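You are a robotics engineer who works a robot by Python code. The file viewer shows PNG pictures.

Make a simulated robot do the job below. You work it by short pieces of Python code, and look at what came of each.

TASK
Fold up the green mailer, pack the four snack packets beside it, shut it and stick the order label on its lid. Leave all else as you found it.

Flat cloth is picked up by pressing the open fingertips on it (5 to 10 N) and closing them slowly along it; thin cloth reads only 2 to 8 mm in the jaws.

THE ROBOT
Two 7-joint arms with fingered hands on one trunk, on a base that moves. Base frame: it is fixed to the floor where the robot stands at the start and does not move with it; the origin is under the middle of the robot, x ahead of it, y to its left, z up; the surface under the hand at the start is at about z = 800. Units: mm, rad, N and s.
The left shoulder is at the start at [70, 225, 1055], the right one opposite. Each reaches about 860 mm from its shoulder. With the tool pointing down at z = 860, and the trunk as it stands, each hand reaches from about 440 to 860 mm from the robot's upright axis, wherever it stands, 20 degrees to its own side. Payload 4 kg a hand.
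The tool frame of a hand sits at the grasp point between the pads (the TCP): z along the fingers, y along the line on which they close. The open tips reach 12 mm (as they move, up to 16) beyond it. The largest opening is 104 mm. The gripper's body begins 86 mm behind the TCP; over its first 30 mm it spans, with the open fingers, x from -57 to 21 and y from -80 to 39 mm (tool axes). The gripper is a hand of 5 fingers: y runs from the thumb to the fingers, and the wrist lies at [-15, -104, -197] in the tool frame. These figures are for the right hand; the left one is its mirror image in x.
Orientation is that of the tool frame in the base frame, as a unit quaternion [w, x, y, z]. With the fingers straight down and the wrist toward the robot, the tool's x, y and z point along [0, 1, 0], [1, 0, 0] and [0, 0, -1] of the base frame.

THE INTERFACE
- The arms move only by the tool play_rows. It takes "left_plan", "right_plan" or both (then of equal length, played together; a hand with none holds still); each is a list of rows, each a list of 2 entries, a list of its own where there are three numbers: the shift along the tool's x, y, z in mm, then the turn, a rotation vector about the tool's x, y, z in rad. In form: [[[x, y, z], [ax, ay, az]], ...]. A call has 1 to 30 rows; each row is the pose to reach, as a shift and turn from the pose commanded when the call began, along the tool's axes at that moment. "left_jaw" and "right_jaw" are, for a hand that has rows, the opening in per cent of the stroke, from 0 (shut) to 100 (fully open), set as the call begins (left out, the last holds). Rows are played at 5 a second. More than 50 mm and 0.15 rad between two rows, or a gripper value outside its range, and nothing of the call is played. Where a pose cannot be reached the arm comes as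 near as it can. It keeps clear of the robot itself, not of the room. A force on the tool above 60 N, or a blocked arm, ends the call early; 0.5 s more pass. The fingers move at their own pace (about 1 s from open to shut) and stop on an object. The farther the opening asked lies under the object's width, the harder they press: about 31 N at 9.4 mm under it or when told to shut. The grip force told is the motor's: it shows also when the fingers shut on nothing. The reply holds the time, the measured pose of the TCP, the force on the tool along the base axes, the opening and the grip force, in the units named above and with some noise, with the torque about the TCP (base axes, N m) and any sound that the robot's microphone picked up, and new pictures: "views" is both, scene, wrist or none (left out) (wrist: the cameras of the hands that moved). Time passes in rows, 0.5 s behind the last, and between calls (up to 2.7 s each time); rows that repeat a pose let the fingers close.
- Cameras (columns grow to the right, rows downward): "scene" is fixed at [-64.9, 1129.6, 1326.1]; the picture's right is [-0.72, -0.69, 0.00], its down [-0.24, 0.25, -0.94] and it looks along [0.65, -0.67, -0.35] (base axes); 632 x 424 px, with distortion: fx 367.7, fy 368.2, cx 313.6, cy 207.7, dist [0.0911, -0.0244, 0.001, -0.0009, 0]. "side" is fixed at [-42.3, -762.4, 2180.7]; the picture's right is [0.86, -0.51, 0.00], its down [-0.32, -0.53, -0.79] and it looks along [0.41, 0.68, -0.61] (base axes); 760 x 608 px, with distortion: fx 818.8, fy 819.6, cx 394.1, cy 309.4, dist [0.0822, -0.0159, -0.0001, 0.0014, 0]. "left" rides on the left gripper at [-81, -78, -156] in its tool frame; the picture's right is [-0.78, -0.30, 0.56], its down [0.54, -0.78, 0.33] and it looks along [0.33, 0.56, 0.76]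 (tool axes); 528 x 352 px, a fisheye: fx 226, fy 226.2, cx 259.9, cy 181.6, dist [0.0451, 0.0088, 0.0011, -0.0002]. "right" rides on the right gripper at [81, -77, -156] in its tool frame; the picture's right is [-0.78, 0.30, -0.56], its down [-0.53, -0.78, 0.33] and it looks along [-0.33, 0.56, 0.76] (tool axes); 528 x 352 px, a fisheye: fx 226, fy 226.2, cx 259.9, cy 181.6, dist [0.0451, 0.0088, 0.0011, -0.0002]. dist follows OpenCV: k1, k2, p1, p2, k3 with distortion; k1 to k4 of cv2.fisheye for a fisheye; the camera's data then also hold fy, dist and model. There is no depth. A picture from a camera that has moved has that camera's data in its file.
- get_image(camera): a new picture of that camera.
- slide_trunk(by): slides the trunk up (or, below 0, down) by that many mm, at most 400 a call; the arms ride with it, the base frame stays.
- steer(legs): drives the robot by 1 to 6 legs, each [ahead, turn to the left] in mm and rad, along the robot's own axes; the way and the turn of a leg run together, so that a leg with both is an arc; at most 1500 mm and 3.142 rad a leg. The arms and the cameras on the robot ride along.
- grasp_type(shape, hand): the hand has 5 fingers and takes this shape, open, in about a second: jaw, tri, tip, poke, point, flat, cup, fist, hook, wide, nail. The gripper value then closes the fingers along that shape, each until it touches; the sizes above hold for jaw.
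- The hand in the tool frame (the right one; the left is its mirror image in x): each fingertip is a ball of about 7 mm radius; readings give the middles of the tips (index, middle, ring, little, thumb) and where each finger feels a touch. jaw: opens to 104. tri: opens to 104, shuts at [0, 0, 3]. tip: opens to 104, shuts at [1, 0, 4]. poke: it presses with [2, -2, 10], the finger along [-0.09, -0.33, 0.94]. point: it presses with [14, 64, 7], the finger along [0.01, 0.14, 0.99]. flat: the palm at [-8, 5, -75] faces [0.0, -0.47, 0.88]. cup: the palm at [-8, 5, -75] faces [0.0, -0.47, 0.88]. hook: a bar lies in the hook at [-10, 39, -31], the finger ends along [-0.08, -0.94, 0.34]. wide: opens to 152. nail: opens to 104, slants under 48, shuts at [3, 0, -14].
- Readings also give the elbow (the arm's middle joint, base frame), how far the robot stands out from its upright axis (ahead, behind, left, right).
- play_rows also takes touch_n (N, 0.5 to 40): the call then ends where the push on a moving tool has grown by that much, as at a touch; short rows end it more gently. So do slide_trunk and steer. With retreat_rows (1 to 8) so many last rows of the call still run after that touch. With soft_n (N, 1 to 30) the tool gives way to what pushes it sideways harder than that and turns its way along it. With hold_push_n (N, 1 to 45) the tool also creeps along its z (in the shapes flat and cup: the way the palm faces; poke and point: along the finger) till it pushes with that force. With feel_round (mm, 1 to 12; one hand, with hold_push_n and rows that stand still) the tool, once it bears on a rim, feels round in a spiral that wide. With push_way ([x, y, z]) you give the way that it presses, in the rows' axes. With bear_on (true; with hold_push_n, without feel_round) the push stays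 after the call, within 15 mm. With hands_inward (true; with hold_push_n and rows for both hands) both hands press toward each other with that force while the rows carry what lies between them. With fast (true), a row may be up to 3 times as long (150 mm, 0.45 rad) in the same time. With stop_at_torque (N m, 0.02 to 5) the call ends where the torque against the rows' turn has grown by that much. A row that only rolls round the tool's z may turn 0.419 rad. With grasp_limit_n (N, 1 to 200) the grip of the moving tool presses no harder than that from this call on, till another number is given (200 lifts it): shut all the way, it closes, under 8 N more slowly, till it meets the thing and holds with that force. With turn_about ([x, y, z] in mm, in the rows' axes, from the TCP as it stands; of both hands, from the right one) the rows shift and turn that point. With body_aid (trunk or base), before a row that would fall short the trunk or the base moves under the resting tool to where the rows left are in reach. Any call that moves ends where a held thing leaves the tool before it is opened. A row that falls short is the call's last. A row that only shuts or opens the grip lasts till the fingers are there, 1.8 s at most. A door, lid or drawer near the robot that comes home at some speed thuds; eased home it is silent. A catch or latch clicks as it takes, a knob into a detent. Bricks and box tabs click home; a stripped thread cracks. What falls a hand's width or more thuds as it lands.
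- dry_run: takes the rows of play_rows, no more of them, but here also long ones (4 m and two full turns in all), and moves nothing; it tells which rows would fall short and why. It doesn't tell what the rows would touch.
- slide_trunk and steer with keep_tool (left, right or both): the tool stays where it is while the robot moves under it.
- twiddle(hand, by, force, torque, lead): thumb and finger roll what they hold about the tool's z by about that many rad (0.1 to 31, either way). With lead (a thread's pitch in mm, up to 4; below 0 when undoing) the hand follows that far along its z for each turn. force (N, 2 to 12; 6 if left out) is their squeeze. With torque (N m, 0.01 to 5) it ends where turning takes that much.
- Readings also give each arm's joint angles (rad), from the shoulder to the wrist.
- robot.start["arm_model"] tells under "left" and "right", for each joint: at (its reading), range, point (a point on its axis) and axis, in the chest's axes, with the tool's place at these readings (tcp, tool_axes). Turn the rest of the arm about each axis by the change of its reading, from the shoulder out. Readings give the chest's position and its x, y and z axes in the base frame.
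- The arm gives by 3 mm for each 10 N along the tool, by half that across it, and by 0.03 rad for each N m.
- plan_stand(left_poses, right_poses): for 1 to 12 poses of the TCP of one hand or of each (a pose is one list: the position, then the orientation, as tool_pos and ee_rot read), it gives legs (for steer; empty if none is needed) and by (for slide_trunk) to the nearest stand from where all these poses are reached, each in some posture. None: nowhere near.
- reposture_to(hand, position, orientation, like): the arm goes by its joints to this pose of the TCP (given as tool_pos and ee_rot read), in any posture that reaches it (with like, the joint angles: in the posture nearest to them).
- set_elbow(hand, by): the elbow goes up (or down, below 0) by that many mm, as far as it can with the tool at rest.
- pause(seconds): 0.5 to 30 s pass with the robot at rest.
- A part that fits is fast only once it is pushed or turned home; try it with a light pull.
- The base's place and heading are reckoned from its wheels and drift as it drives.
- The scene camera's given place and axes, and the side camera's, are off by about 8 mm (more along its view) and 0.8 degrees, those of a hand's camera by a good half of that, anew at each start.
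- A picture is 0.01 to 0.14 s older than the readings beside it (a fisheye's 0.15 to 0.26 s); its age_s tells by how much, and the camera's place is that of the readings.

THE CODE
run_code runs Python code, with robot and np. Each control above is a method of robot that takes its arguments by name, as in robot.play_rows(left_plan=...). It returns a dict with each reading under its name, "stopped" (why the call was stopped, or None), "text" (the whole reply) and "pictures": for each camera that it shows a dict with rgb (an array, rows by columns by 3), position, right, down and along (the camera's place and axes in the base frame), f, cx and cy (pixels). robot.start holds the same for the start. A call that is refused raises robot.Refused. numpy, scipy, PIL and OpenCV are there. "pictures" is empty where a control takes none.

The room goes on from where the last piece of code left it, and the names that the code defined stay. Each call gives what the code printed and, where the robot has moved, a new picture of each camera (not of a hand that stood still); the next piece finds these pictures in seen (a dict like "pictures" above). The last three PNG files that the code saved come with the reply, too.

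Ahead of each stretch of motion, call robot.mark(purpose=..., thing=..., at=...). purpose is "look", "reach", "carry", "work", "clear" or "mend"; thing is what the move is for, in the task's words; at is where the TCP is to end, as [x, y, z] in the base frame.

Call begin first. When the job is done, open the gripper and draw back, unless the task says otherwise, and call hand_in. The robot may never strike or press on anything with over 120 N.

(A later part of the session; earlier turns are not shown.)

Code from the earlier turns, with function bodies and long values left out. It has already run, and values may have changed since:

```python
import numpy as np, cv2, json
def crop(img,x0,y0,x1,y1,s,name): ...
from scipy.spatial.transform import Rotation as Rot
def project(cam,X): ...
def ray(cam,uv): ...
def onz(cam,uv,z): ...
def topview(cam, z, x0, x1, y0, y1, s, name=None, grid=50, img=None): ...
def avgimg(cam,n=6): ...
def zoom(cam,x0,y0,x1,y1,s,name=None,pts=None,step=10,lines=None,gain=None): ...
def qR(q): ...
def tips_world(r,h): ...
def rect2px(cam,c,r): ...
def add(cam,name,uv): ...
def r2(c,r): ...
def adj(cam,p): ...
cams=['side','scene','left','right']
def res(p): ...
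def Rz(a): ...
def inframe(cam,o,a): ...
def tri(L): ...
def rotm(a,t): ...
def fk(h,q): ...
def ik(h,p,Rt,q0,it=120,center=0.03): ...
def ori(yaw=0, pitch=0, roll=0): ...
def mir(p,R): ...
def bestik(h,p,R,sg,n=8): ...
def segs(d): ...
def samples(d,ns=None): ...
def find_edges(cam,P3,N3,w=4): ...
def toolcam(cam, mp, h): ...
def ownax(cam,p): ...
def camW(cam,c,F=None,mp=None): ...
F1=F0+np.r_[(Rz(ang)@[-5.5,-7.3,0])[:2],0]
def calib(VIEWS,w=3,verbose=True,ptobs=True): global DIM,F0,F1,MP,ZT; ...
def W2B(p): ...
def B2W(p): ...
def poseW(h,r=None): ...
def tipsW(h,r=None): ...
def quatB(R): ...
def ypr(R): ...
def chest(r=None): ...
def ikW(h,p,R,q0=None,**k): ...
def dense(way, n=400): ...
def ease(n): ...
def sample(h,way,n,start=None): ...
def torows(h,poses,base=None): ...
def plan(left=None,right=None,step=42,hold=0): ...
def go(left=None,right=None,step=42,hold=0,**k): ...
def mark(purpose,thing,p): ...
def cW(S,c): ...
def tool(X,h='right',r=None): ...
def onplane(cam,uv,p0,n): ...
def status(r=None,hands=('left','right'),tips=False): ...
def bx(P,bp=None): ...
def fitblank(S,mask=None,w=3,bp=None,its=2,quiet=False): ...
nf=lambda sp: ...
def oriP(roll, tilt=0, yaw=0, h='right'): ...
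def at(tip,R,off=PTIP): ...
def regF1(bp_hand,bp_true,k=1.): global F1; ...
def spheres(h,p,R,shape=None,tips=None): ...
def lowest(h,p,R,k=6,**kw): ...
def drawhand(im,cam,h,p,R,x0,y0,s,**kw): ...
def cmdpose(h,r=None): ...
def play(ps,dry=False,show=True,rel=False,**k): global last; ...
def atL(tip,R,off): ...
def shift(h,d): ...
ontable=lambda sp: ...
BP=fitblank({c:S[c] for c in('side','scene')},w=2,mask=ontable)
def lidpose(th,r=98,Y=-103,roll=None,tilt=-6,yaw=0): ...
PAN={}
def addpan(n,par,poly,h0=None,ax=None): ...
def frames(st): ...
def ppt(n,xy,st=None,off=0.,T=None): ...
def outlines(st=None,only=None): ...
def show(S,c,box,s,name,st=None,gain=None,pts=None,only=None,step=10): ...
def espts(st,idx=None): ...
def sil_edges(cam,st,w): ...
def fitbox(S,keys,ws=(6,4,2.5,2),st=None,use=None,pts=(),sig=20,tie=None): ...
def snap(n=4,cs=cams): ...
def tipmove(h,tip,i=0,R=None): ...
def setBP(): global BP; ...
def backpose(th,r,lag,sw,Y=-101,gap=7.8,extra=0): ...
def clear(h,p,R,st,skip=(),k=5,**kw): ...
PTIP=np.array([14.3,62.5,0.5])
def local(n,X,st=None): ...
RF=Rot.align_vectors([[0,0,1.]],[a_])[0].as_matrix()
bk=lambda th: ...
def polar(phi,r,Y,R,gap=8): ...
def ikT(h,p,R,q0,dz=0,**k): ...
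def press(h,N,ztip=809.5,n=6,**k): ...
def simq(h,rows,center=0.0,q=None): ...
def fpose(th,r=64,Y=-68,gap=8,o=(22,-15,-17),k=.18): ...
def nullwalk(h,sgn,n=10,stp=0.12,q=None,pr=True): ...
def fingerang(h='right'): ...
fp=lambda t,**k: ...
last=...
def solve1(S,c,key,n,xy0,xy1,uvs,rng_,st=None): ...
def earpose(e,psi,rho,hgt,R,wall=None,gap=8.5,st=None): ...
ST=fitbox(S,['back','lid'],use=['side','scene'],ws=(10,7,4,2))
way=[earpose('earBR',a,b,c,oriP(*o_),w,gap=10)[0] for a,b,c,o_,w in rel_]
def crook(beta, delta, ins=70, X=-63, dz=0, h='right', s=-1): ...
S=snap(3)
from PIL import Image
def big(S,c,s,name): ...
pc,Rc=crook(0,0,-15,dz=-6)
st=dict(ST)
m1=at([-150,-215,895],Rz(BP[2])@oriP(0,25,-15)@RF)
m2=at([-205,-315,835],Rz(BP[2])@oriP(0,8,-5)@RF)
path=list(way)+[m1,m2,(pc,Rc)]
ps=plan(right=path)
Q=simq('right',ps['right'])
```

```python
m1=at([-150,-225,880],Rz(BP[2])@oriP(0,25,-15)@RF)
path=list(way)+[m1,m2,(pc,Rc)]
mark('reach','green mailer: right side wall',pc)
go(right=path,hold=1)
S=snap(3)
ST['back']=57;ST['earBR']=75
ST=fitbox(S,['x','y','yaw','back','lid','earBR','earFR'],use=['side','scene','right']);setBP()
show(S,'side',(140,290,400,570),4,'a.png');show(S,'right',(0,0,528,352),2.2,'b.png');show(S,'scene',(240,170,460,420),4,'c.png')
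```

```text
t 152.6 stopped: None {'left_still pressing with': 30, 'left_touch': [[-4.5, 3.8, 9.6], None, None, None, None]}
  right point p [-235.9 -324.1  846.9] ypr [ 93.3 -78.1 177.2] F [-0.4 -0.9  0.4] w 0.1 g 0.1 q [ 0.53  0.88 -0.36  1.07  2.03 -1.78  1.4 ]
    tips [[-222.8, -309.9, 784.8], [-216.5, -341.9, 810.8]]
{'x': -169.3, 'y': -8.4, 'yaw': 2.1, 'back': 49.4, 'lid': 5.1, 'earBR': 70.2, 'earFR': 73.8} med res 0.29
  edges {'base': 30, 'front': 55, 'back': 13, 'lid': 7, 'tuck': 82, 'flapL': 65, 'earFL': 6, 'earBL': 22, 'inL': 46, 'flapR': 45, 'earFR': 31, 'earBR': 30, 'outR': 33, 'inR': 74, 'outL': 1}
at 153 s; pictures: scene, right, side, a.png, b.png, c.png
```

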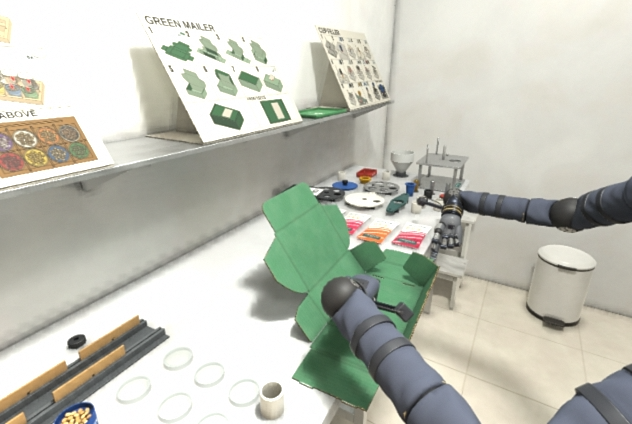

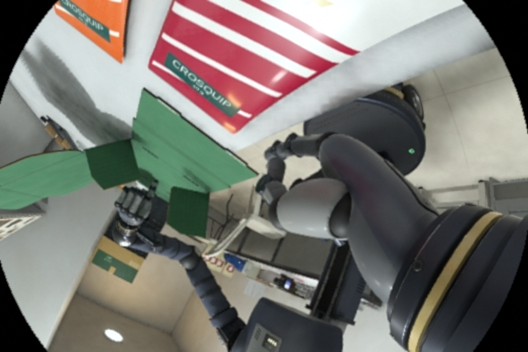

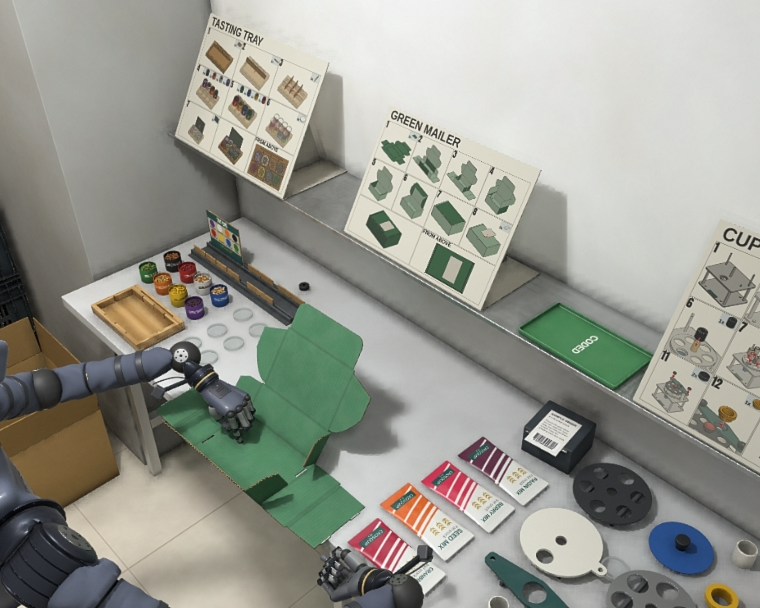

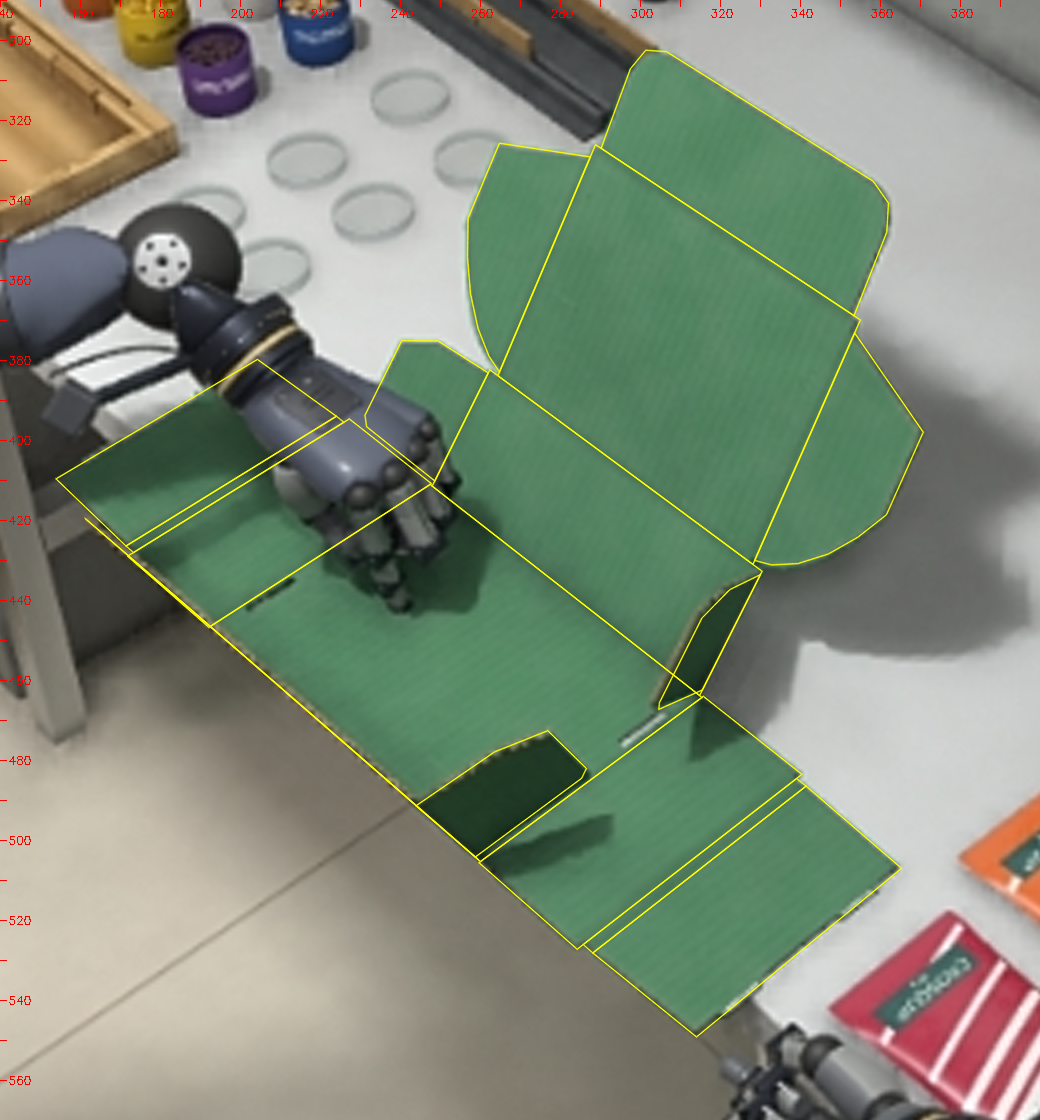

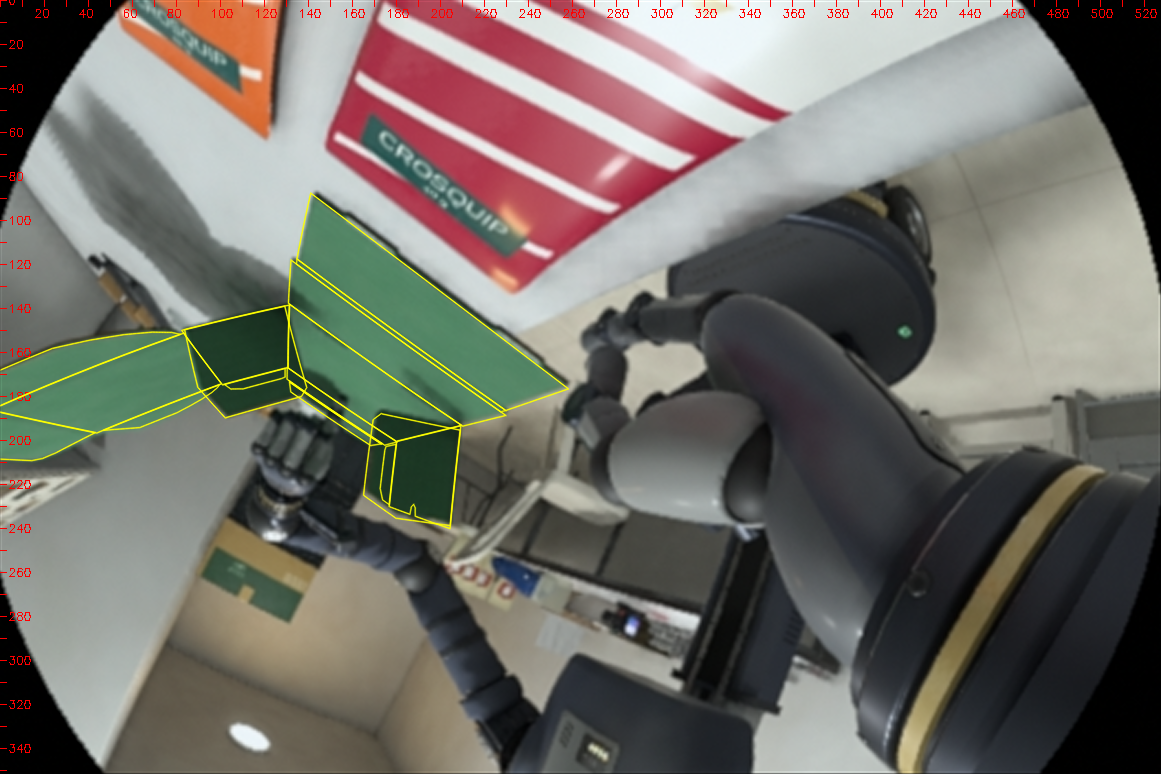

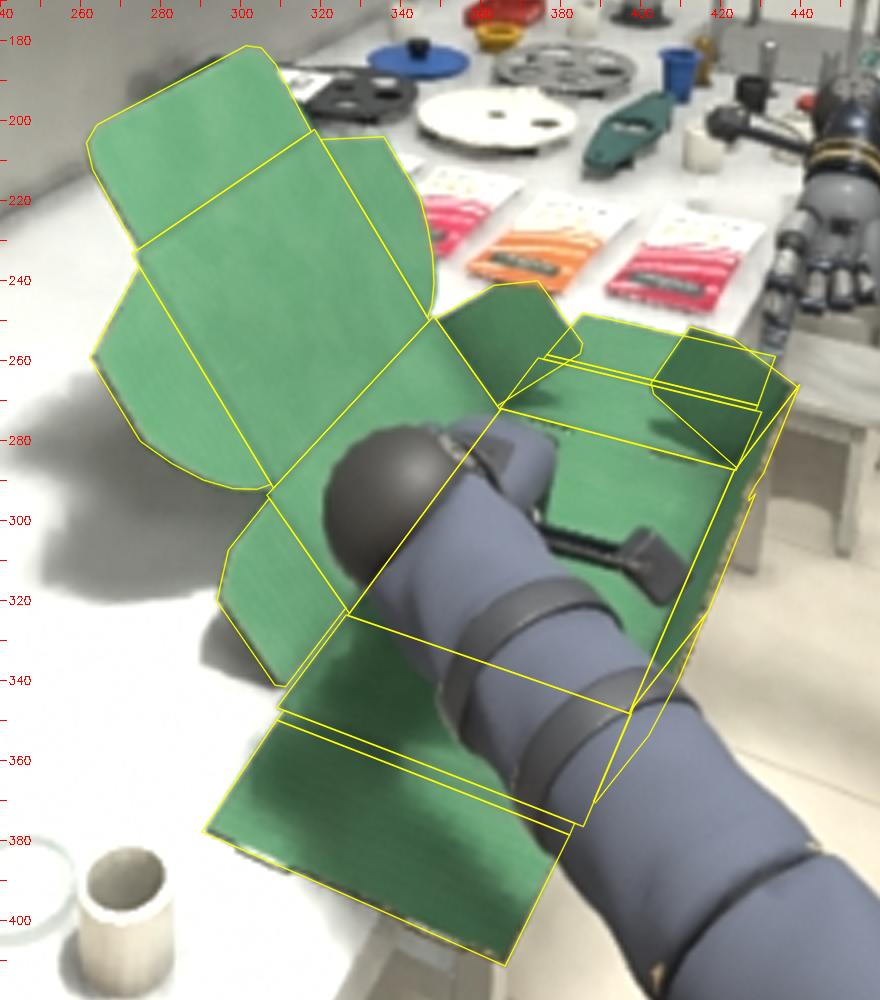

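```python
for ins,dz in [(-15,-6),(10,-6),(30,-6),(50,-7),(60,-7),(70,-7),(75,-7)]:
    p,R=crook(0,0,ins,dz=dz);n,P,r=spheres('right',p,R);m=P[:,2]-r<800
    print(ins,dz,clear('right',p,R,ST,k=4),'| to table edge %.0f'%(-197-(P[m,0]+r[m]).max()))
for b,d in [(0,8),(0,16),(0,25),(20,35),(45,25),(70,22)]:
    st=dict(ST);st['inR']=b
    p,R=crook(b,d,70,dz=-7);print(b,d,clear('right',p,R,st,k=4))
p,R=crook(0,0,70,dz=-7);n,P,r=spheres('right',p,R)
for a,b,c in zip(n,P,r):
    if a in('f0','tip0','th','thtip'): print(a,local('base',b).round(0) if 0 else (Rz(-BP[2])@(b-[BP[0],BP[1],0])).round(0),round(c,1))
zoom(S['right'],200,100,340,240,7,'a.png',gain=.7);
```

```text
-15 -6 tip0/inR 15 f0/inR 30 thtip/inR 41 f1/inR 55 | to table edge 9
10 -6 tip0/inR 8 f0/inR 10 thtip/inR 17 f1/inR 32 | to table edge 10
30 -6 thtip/inR 3 f0/inR 5 tip0/inR 7 f1/inR 15 | to table edge 11
50 -7 thtip/inR 1 f0/inR 3 f1/inR 7 tip0/inR 8 | to table edge 12
60 -7 f0/inR -2 thtip/inR 1 f1/inR 4 tip0/inR 8 | to table edge 12
70 -7 f0/inR -4 thtip/inR 1 f1/inR 3 tip0/inR 8 | to table edge 12
75 -7 f0/inR -7 f1/inR 1 thtip/inR 1 palm/inR 7 | to table edge 13
0 8 f0/inR -6 thtip/inR -2 f1/inR 4 tip0/inR 12
0 16 f0/inR -5 thtip/inR -4 f1/inR 5 palm/inR 14
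0 25 thtip/inR -8 f0/inR -6 f1/inR 4 th/inR 12
20 35 f0/inR -10 thtip/inR -5 f1/inR 4 th/inR 10
45 25 f0/inR -9 thtip/inR -5 f1/inR 6 th/inR 14
70 22 f0/inR -9 thtip/inR -3 f1/inR 7 tip0/inR 15
f0 [ -64. -304.  802.] 11.0
f0 [ -64. -289.  797.] 10.5
f0 [ -64. -274.  792.] 10.0
f0 [ -64. -260.  787.] 9.5
f0 [ -64. -260.  787.] 9.5
f0 [ -63. -247.  786.] 9.0
f0 [ -63. -234.  784.] 8.5
tip0 [ -63. -234.  784.] 8.5
tip0 [ -63. -224.  784.] 7.8
tip0 [ -63. -214.  784.] 7.0
th [ -75. -328.  862.] 19.0
th [ -72. -313.  856.] 16.7
th [ -70. -299.  850.] 14.3
th [ -67. -284.  844.] 12.0
th [ -67. -284.  844.] 10.0
th [ -64. -272.  836.] 9.2
th [ -62. -259.  828.] 8.5
thtip [ -62. -259.  828.] 8.5
thtip [ -60. -253.  819.] 7.8
thtip [ -58. -246.  810.] 7.0
at 153 s; pictures: a.png
```

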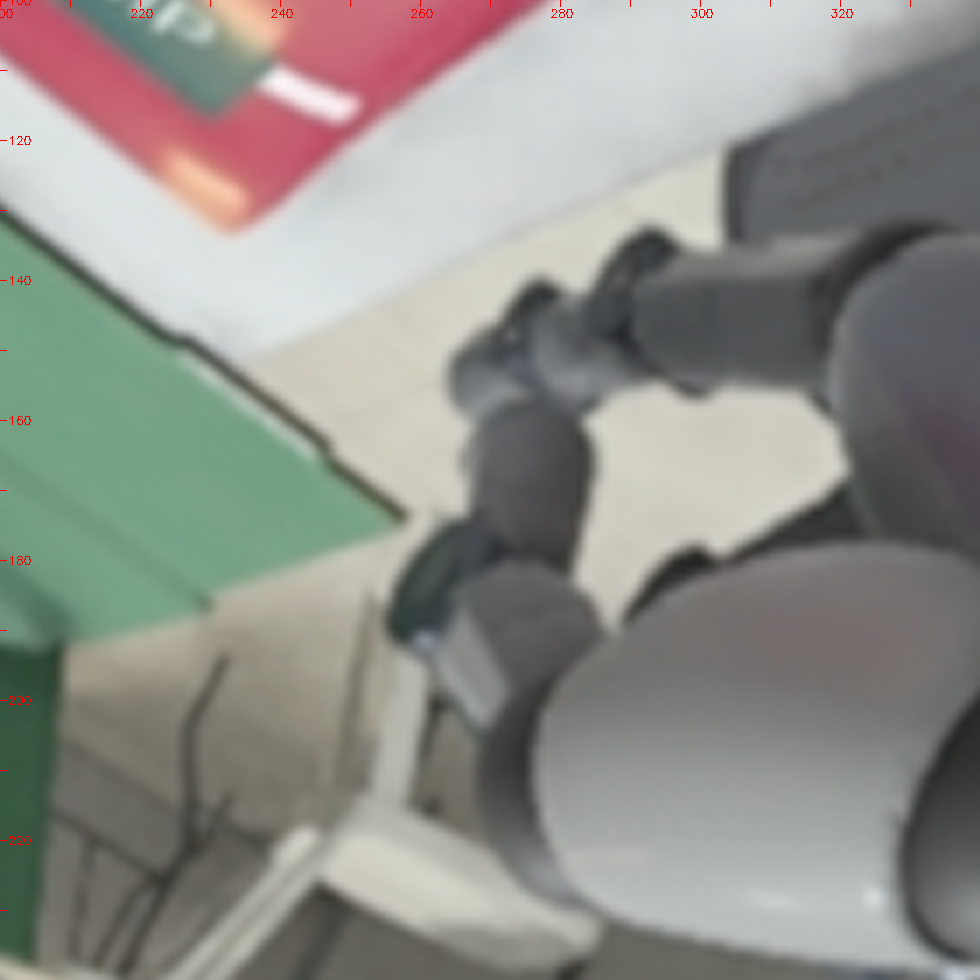

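```python
path=[crook(0,0,25,dz=-3.5),crook(0,0,45,dz=-4),crook(0,3,66,dz=-6.5),crook(2,14,68,dz=-7),crook(12,26,68,dz=-7)]
mark('work','green mailer: right inner wall crease',path[-1][0])
go(right=path,step=24,hold=2)
S=snap(3)
ST=fitbox(S,['x','y','yaw','outR','inR'],use=['side','scene','right'],st={**ST,'inR':20});setBP()
show(S,'side',(240,440,400,590),6,'a.png');show(S,'right',(120,60,360,280),4.5,'b.png',gain=.8);show(S,'scene',(350,200,480,320),7,'c.png')
print(last['right_torque'] if 'right_torque' in last else [k for k in last if 'torq' in k])
```

```text
t 156.3 stopped: None {'left_mean force': [8.18, -5.06, 29.01], 'left_still pressing with': 30, 'left_touch': [[-5.3, 4.1, 10.7], None, None, None, None], 'right_mean force': [-0.92, -9.5, 20.9], 'right_touch': [[11.7, 39.1, -53.3], None, None, None, [14.0, 31.0, -13.7]]}
  right point p [-239.1 -222.2  837. ] ypr [-86.8 -64.   -2.2] F [-3.  -9.8 21.1] w 96.0 g 0.0 q [ 0.66  0.91 -0.59  1.7   1.52 -1.61  2.03]
    tips [[-223.7, -249.0, 779.8], [-218.3, -250.2, 823.0]]
{'x': -170.2, 'y': -6.9, 'yaw': 2.1, 'outR': -2.2, 'inR': 23.6} med res 0.35
  edges {'base': 29, 'front': 70, 'back': 9, 'lid': 6, 'tuck': 72, 'flapL': 46, 'earBL': 32, 'inL': 46, 'flapR': 42, 'earFR': 22, 'earBR': 18, 'outR': 28, 'inR': 34, 'earFL': 16, 'outL': 1}
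[]
at 156 s; pictures: scene, right, side, a.png, b.png, c.png
```

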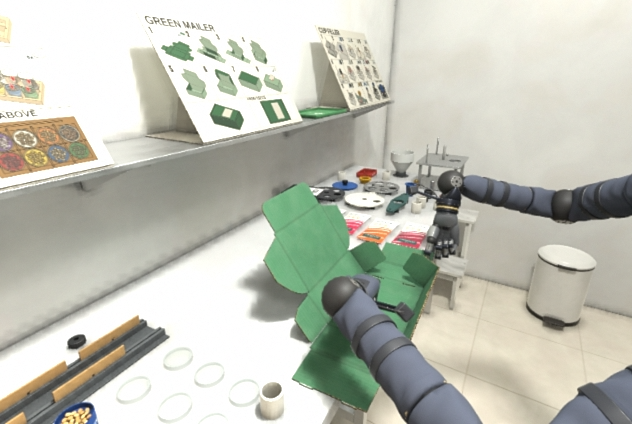

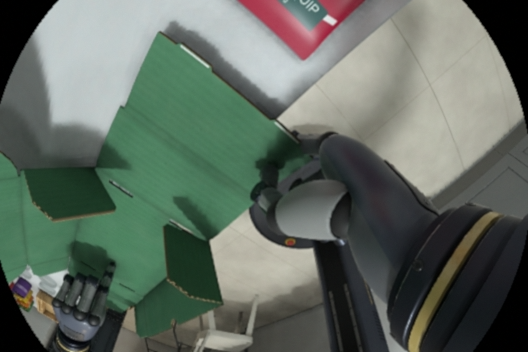

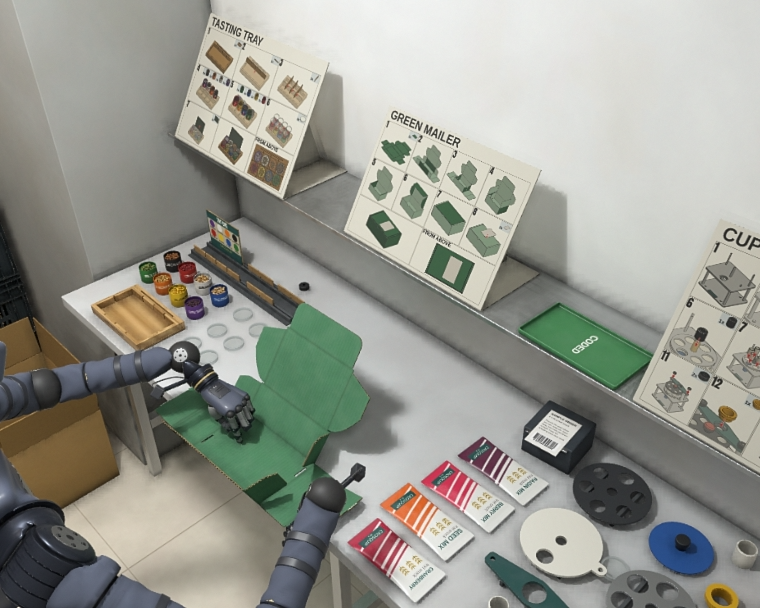

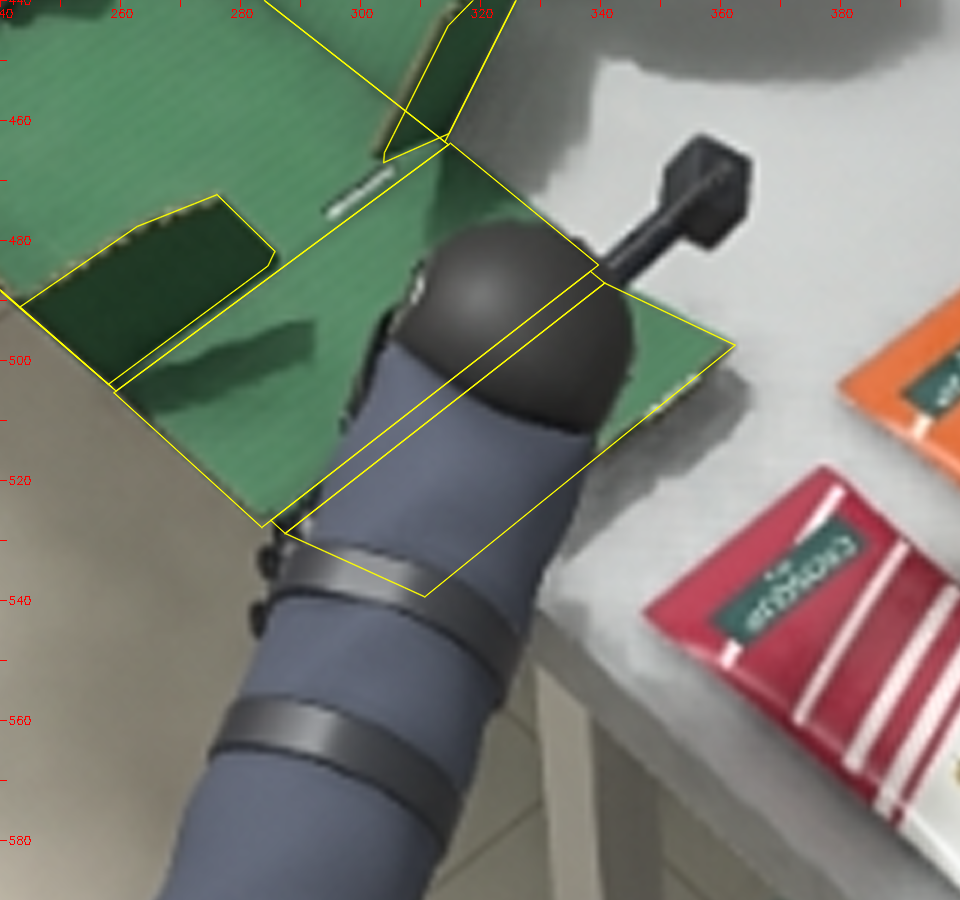

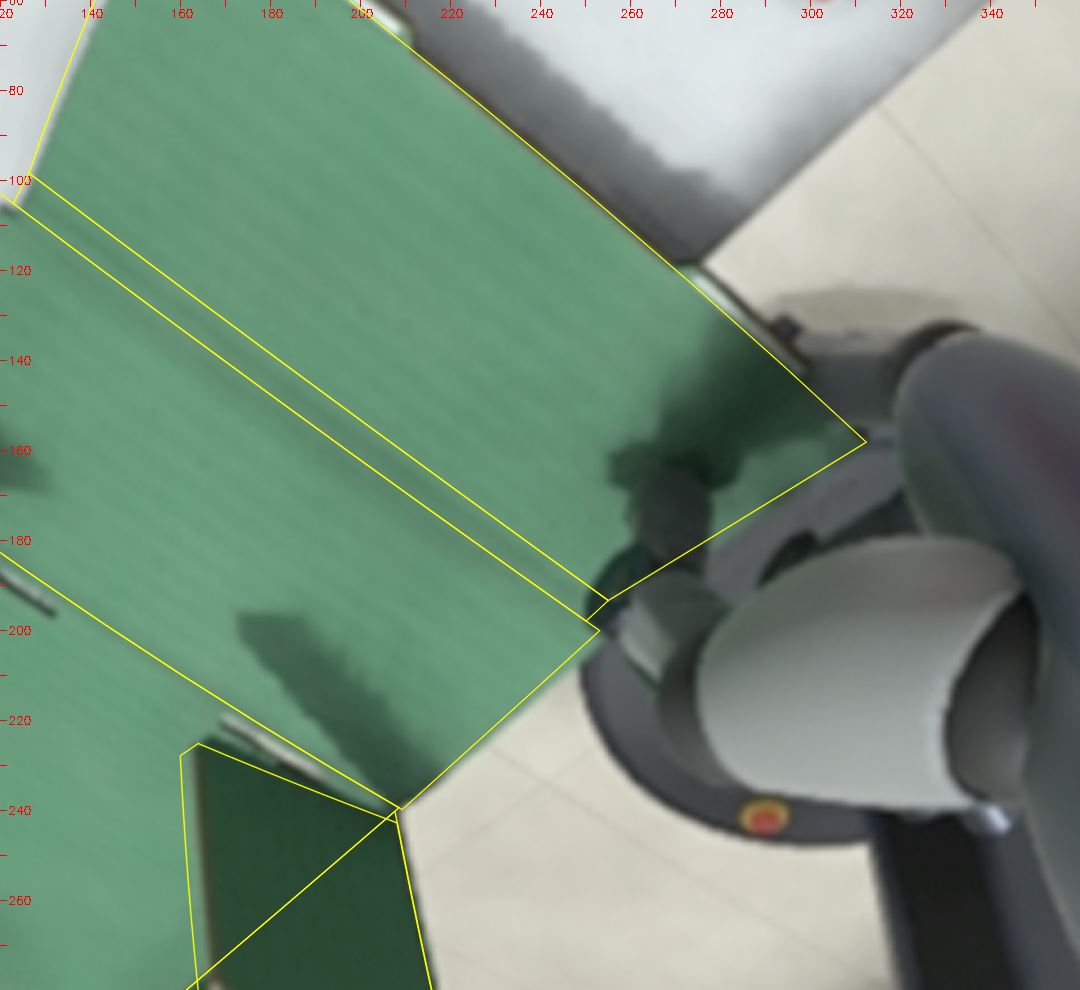

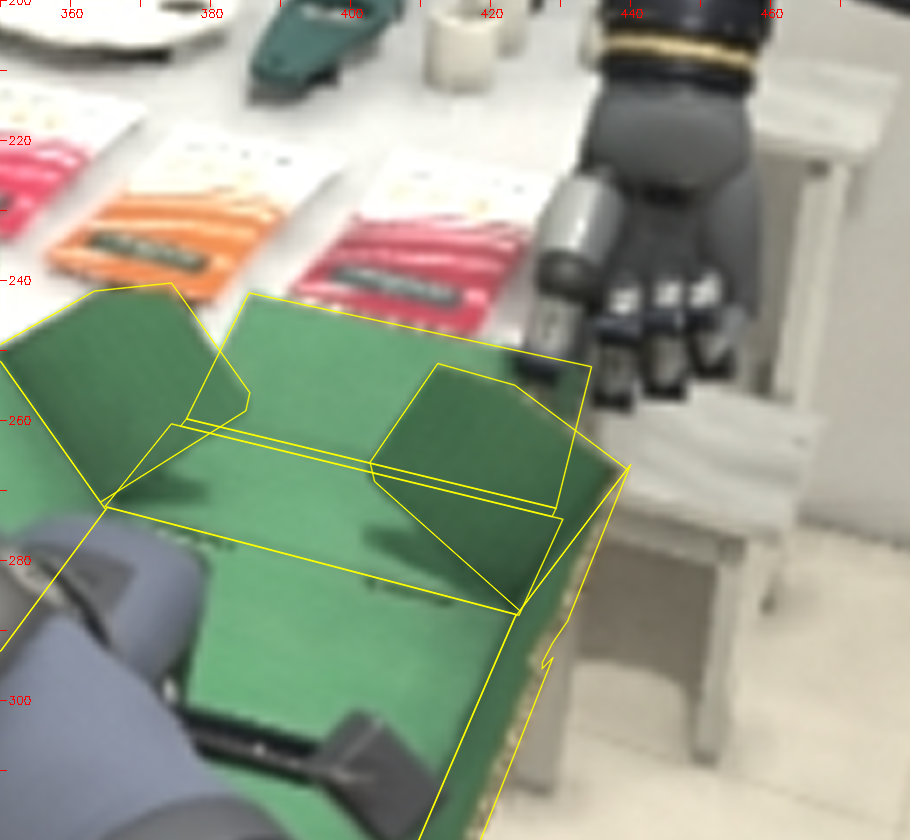

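```python
print(last['text'])
p,R=poseW('right');pc,Rc=crook(12,26,68,dz=-7)
print('err',(p-pc).round(1),np.degrees(Rot.from_matrix(R@Rc.T).as_rotvec()).round(1))
print([k for k in last])
```

```text
clock: 156.3
left_tool_pos: [322.1, 534.3, 811.5]
left_ee_rot: [0.183, 0.965, 0.185, 0.042]
left_contact_force: [7.9, -4.6, 28.1]
left_mean force: [8.18, -5.06, 29.01]
left_still pressing with: 30
left_moment: [-0.29, -0.04, 0.08]
left_width: 0.2
left_gripper_force: 0.0
left_shape: poke
left_fingertips: [[-1.4, 0.0, 2.9], [9.2, -3.9, -47.0], [25.2, -6.9, -55.2], [36.5, -7.7, -61.9], [-6.3, -3.2, -41.1]]
left_touch: [[-5.3, 4.1, 10.7], -, -, -, -]
left_joint angles: [0.843, 0.511, -0.86, 1.379, 1.731, -1.052, -1.037]
left_elbow: [-24.6, 786.8, 926.9]
right_tool_pos: [316.9, 253.7, 837.0]
right_ee_rot: [-0.522, 0.837, 0.133, -0.093]
right_contact_force: [-0.6, -10.2, 21.1]
right_mean force: [-0.92, -9.5, 20.9]
right_moment: [0.12, -0.21, -0.22]
right_width: 96.0
right_gripper_force: 0.0
right_shape: point
right_fingertips: [[13.9, 63.5, -0.4], [-9.9, -7.4, -57.8], [-24.3, -8.7, -63.7], [-37.0, -9.3, -67.4], [18.4, 25.4, -20.8]]
right_touch: [[11.7, 39.1, -53.3], -, -, -, [14.0, 31.0, -13.7]]
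right_joint angles: [0.658, 0.911, -0.593, 1.695, 1.518, -1.611, 2.032]
right_elbow: [110.5, -62.0, 957.4]
right joints allow a turn about the tool's z of: [1.745, -3.491]
trunk travel left (down, up): [-609.0, 331.0]
robot x, y, heading: [-219.1, 349.8, 0.256]
stands out: [627.0, 270.0, 454.0, 560.0]
chest position: [-220.4, 347.3, 1114.1]
chest axes: [[0.9672, 0.2538, 0.005], [-0.2538, 0.9673, 0.0015], [-0.0045, -0.0027, 1.0]]
err [ 0.2 -4.6  9.9] [ 0.5 -1.2 -0.4]
['stopped', 'text', 'clock', 'left_tool_pos', 'left_ee_rot', 'left_contact_force', 'left_mean force', 'left_still pressing with', 'left_moment', 'left_width', 'left_gripper_force', 'left_shape', 'left_fingertips', 'left_touch', 'left_joint angles', 'left_elbow', 'right_tool_pos', 'right_ee_rot', 'right_contact_force', 'right_mean force', 'right_moment', 'right_width', 'right_gripper_force', 'right_shape', 'right_fingertips', 'right_touch', 'right_joint angles', 'right_elbow', "right joints allow a turn about the tool's z of", 'trunk travel left (down, up)', 'robot x, y, heading', 'stands out', 'chest position', 'chest axes', 'pictures']
at 156 s; pictures: none, as the robot has not moved
```

```python
CMD={'right':path[-1]}
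def play(ps,dry=False,show=True,rel=False,keep=False,**k):
    global last
    a={h+'_plan':torows(h,s,CMD[h] if keep else poseW(h) if rel else cmdpose(h)) for h,s in ps.items()}
    if dry:
        d=robot.dry_run(**a);print(len(list(ps.values())[0]),'rows:',d['text'].split('\nleft fingertips')[0].split('\nright fingertips')[0]);return d
    last=robot.play_rows(**a,**k)
    for h,s in ps.items(): CMD[h]=s[-1]
    if show: status(hands=list(ps) if show is True else ('left','right'),tips=True)
    return last
def toB(P): return (np.asarray(P,float)-[BP[0],BP[1],0])@Rz(BP[2])
def touches(h):
    p,R=poseW(h);return {i:toB(p+R@np.array(t)).round(1).tolist() for i,t in enumerate(last.get(h+'_touch') or []) if t is not None}
def mom(h,Pb):
    p,R=poseW(h);F=np.array(last.get(h+'_mean force',last[h+'_contact_force']))@Rz(F1[2]);M=np.array(last[h+'_moment'])@Rz(F1[2])
    return ((M+np.cross(p-bx(Pb),F)/1000)@Rz(BP[2])).round(2)
print(touches('right'),mom('right',[0,-204,801]))
p,R=poseW('right');Rb_=Rz(-BP[2])@R
print('tool z in blank',Rb_[:,2].round(3),np.degrees(np.arctan2(-Rb_[2,2],Rb_[1,2])), 'tool x',Rb_[:,0].round(3))
print((oriP(0)@RF).round(3))
```

```text
{0: [-61.8, -276.9, 825.0], 4: [-61.7, -237.7, 814.9]} [0.2  1.25 0.43]
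tool z in blank [-0.055  0.898 -0.437] 25.980106150774265 tool x [ 0.998  0.053 -0.017]
[[ 0.997 -0.007 -0.071]
 [ 0.071  0.201  0.977]
 [ 0.007 -0.979  0.201]]
at 156 s; pictures: none, as the robot has not moved
```

```python
CI=np.array([11.7,39.1,-53.3])
def crook2(th,delta=10,bias=2,X=-62,s=77,h='right',piv=(-204,801)):
    Rt=rotm([1,0,0],-np.radians(th));c=np.array([X,*piv])+Rt@[0,-s,-1.2]+[0,0,-bias]
    R=rotm([1,0,0],-np.radians(th+delta))@oriP(0)@RF
    p=c-R@CI
    if h=='left': p,R=mir(p,R)
    return bx(p),Rz(BP[2])@R
print(crook2(19.3,18.3,0)[0].round(1),poseW('right')[0].round(1),CMD['right'][0].round(1))
path=[crook2(30,11,2.5),crook2(45,10,2),crook2(60,9,2)]
ps=plan(right=path,step=24,hold=2)
for q,e,pts in simq('right',ps['right']): print(q.round(2),round(e,1))
mark('work','green mailer: right inner wall crease',path[-1][0])
play(ps,keep=True)
print(touches('right'),mom('right',[0,-204,801]),last['right_fingertips'][4])
S=snap(3)
ST=fitbox(S,['x','y','yaw','outR','inR'],use=['side','scene','right'],st={**ST,'topR':30,'inR':30});setBP()
show(S,'right',(60,60,360,300),4,'b.png',gain=.8);show(S,'scene',(350,200,480,320),7,'c.png');
```

```text
[-239.5 -222.4  837.6] [-239.1 -222.2  837. ] [-238.6 -219.   827.1]
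[ 0.69  0.9  -0.61  1.7   1.51 -1.65  2.06] 0.0
[ 0.73  0.88 -0.64  1.72  1.47 -1.69  2.11] 0.0
[ 0.76  0.87 -0.67  1.74  1.42 -1.73  2.16] 0.0
[ 0.8   0.85 -0.7   1.76  1.38 -1.76  2.2 ] 0.0
[ 0.83  0.83 -0.74  1.78  1.33 -1.81  2.24] 0.0
[ 0.86  0.81 -0.77  1.79  1.29 -1.85  2.28] 0.0
[ 0.89  0.78 -0.81  1.8   1.25 -1.89  2.32] 0.0
[ 0.92  0.75 -0.85  1.8   1.21 -1.94  2.35] 0.0
[ 0.94  0.73 -0.88  1.81  1.18 -1.97  2.37] 0.0
[ 0.95  0.71 -0.89  1.81  1.16 -1.99  2.39] 0.0
[ 0.95  0.71 -0.89  1.81  1.16 -1.99  2.39] 0.0
[ 0.95  0.71 -0.89  1.81  1.16 -1.99  2.39] 0.0
t 158.9 stopped: None {'left_mean force': [4.81, -5.4, 30.89], 'left_still pressing with': 30, 'left_touch': [[-5.0, 3.7, 10.4], None, None, None, None], 'right_mean force': [-0.01, 2.26, 6.53], 'right_touch': [[12.7, 37.6, -53.9], None, None, None, [14.8, 36.9, -22.0]]}
  right point p [-239.5 -188.8  844. ] ypr [-88.2 -32.8  -3.6] F [0.7 2.5 6.2] w 96.0 g 0.1 q [ 1.06  0.77 -1.05  1.82  1.25 -1.89  2.44]
    tips [[-225.0, -239.6, 809.5], [-219.2, -228.4, 848.3]]
{0: [-60.1, -239.7, 868.1], 4: [-60.0, -221.8, 841.6]} [ 0.15  0.34 -0.13] [17.4, 31.4, -26.6]
{'x': -169.8, 'y': -6.7, 'yaw': 2.2, 'outR': -2.1, 'inR': 28.9} med res 0.30
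  edges {'base': 27, 'front': 47, 'back': 16, 'lid': 5, 'tuck': 71, 'flapL': 46, 'earFL': 6, 'earBL': 22, 'inL': 44, 'flapR': 40, 'earFR': 11, 'earBR': 25, 'outR': 8, 'topR': 9, 'inR': 23, 'outL': 1}
at 159 s; pictures: scene, right, side, b.png, c.png
```

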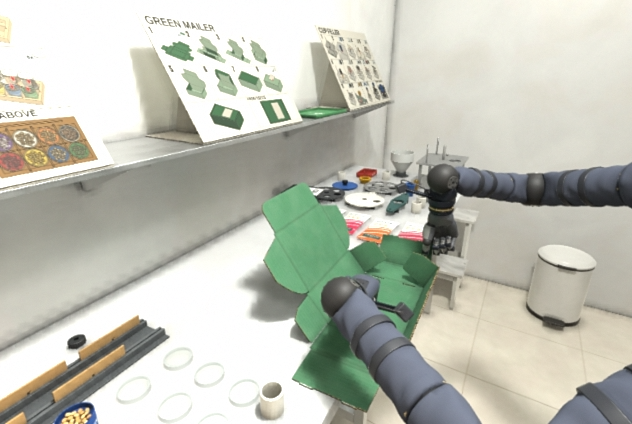

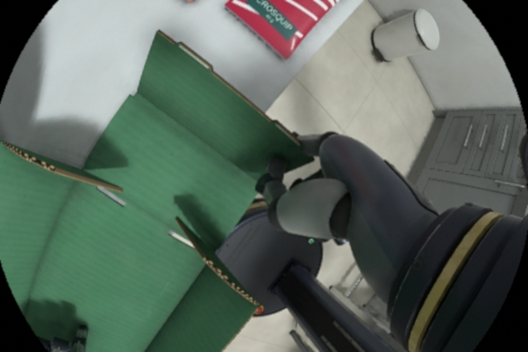

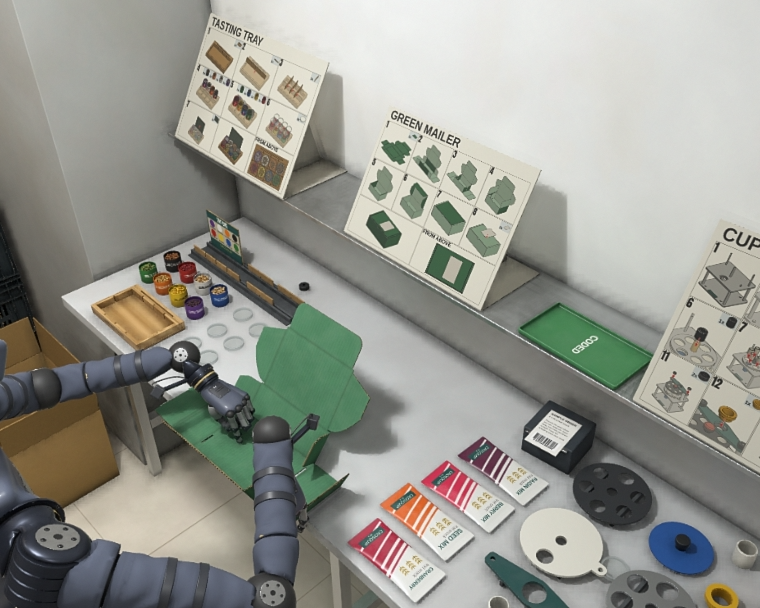

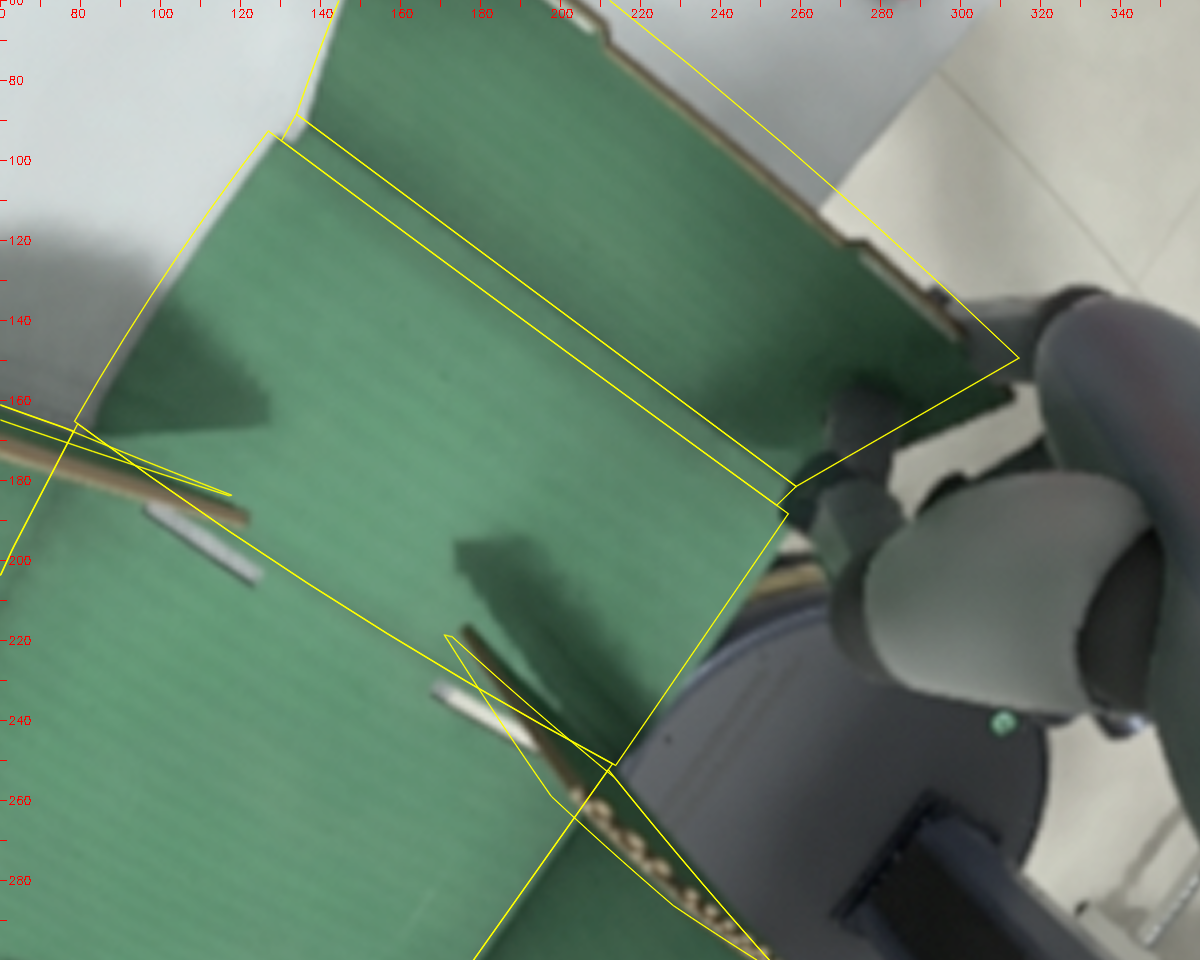

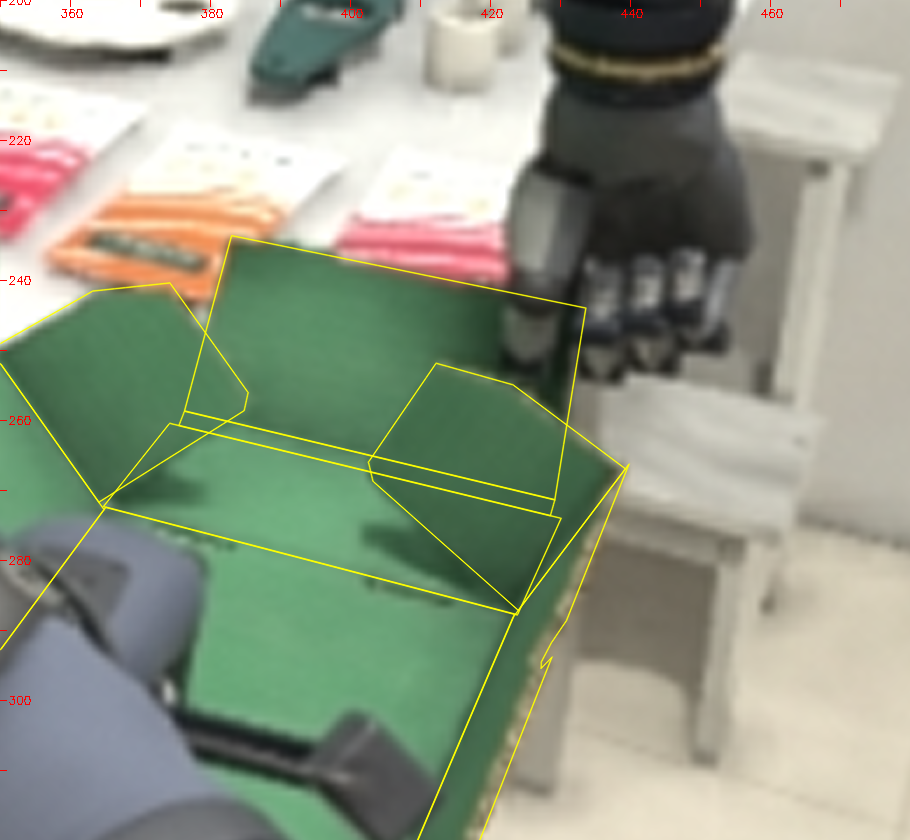

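```python
print(PAN['earBR']['poly'].round(1).tolist());print(PAN['inR']['poly'].round(1).tolist());print(PAN['flapR']['poly'].round(1).tolist())
def tipin(th,s,phi,off=8.5,X=-62,h='right',piv=(-204,801),yaw=0):
    tip=np.array([X,*piv])+rotm([1,0,0],-np.radians(th))@[0,-s,-off]
    R=Rz(np.radians(yaw))@rotm([1,0,0],-np.radians(phi))@oriP(0)@RF
    p,R=at(tip,R,PTIP)
    if h=='left': p,R=mir(p,R)
    return bx(p),Rz(BP[2])@R
ST['outR']=0
key=[(66,42,68,13),(75,60,62,9),(95,64,52,8.5),(120,62,46,8.5),(140,60,45,9.5)]
path=[tipin(*k) for k in key]
for k,(p,R) in zip(key,path):
    st={**ST,'topR':k[0]/2,'inR':k[0]/2};print(k,p.round(0),clear('right',p,R,st,k=4))
ps=plan(right=path,step=26,hold=2)
for q,e,pts in simq('right',ps['right']): print(q.round(2),round(e,1))
st={**ST,'topR':70,'inR':70}
print('edge',toB(ppt('inR',(0,-285.5),st)).round(0),'ear tips',toB(ppt('earBR',PAN['earBR']['poly'],st)).round(0).tolist(),toB(ppt('earFR',PAN['earFR']['poly'],st)).round(0).tolist())
```

```text
[[81.0, -118.5], [81.0, -186.0], [86.0, -191.3], [137.0, -191.3], [150.5, -165.0], [153.4, -118.5]]
[[-74.5, -207.5], [74.5, -207.5], [71.6, -283.5], [-71.6, -283.5]]
[[158.0, -111.0], [162.0, -123.0], [172.0, -139.0], [187.0, -155.0], [205.0, -168.5], [225.0, -179.7], [275.0, -179.7], [299.0, -111.0]]
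(66, 42, 68, 13) [-239. -191.  870.] f0/inR 1 tip0/inR 3 thtip/inR 5 f1/inR 11
(75, 60, 62, 9) [-239. -190.  898.] tip0/inR 0 f0/inR 4 thtip/inR 10 f1/inR 24
(95, 64, 52, 8.5) [-239. -177.  914.] tip0/inR -1 f0/inR 12 thtip/inR 17 f1/inR 32
(120, 62, 46, 8.5) [-240. -156.  911.] tip0/inR -2 f0/inR 16 thtip/inR 24 f1/inR 39
(140, 60, 45, 9.5) [-241. -140.  900.] tip0/inR -3 f0/inR 15 thtip/earFR 27 tip0/earFR 27
[ 1.08  0.77 -1.04  1.82  1.27 -1.91  2.43] 0.0
[ 1.11  0.78 -1.01  1.82  1.32 -1.94  2.43] 0.0
[ 1.11  0.8  -0.96  1.82  1.38 -1.92  2.41] 0.0
[ 1.1   0.82 -0.92  1.81  1.43 -1.89  2.39] 0.0
[ 1.08  0.83 -0.89  1.81  1.48 -1.86  2.38] 0.0
[ 1.06  0.84 -0.86  1.81  1.51 -1.82  2.37] 0.0
[ 1.02  0.83 -0.84  1.8   1.54 -1.77  2.36] 0.0
[ 1.    0.81 -0.84  1.81  1.54 -1.73  2.38] 0.0
[ 0.99  0.8  -0.85  1.81  1.52 -1.71  2.38] 0.0
[ 0.99  0.8  -0.85  1.81  1.52 -1.71  2.38] 0.0
[ 0.99  0.8  -0.85  1.81  1.52 -1.71  2.38] 0.0
edge [   0. -143.  859.] ear tips [[80.0, -118.0, 804.0], [32.0, -141.0, 846.0], [31.0, -143.0, 853.0], [64.0, -143.0, 891.0], [92.0, -134.0, 886.0], [127.0, -118.0, 859.0]] [[-79.0, -118.0, 805.0], [-20.0, -137.0, 831.0], [-17.0, -139.0, 838.0], [-38.0, -139.0, 885.0], [-67.0, -131.0, 887.0], [-109.0, -118.0, 871.0]]
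at 159 s; pictures: none, as the robot has not moved
```

```python
mark('work','green mailer: right inner wall crease',path[-1][0])
play(ps,keep=True)
print(touches('right'),mom('right',[0,-204,801]))
S=snap(3)
ST=fitbox(S,['x','y','yaw','back','earBR','earFR'],use=['side','scene'],st={**ST,'topR':70,'inR':68});setBP()
show(S,'right',(60,60,360,300),4,'b.png',gain=.8,only=['inR','topR','outR']);show(S,'scene',(350,200,480,320),7,'c.png');zoom(S['left'],100,50,400,300,4,'a.png',gain=.8);
```

```text
t 161.7 stopped: None {'left_mean force': [3.6, -0.25, 31.06], 'left_still pressing with': 30, 'left_touch': [[-6.0, -3.4, 7.5], None, None, None, None], 'right_mean force': [0.01, -7.71, 3.93], 'right_touch': [[15.1, 53.1, 0.5], [-3.1, 26.4, -51.2], None, None, [17.8, 36.2, -28.5]]}
  right point p [-240.5 -140.7  902.2] ypr [-88.9 -55.6  -4.2] F [-2.5 -6.2  2.4] w 96.0 g 0.1 q [ 1.15  0.87 -1.07  1.82  1.61 -1.59  2.41]
    tips [[-225.1, -171.3, 852.8], [-219.8, -177.1, 891.0]]
{0: [-61.2, -160.1, 857.5], 1: [-76.2, -188.4, 909.4], 4: [-56.7, -174.4, 887.7]} [ 0.65 -0.02  0.39]
{'x': -172.5, 'y': 3.9, 'yaw': 1.8, 'back': 49.8, 'earBR': 79.3, 'earFR': 86.8} med res 0.30
  edges {'base': 27, 'front': 51, 'back': 5, 'lid': 4, 'tuck': 72, 'flapL': 46, 'earFL': 4, 'earBL': 22, 'inL': 45, 'flapR': 38, 'earFR': 11, 'earBR': 12, 'outL': 1}
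at 162 s; pictures: scene, right, left, side, b.png, c.png, a.png
```

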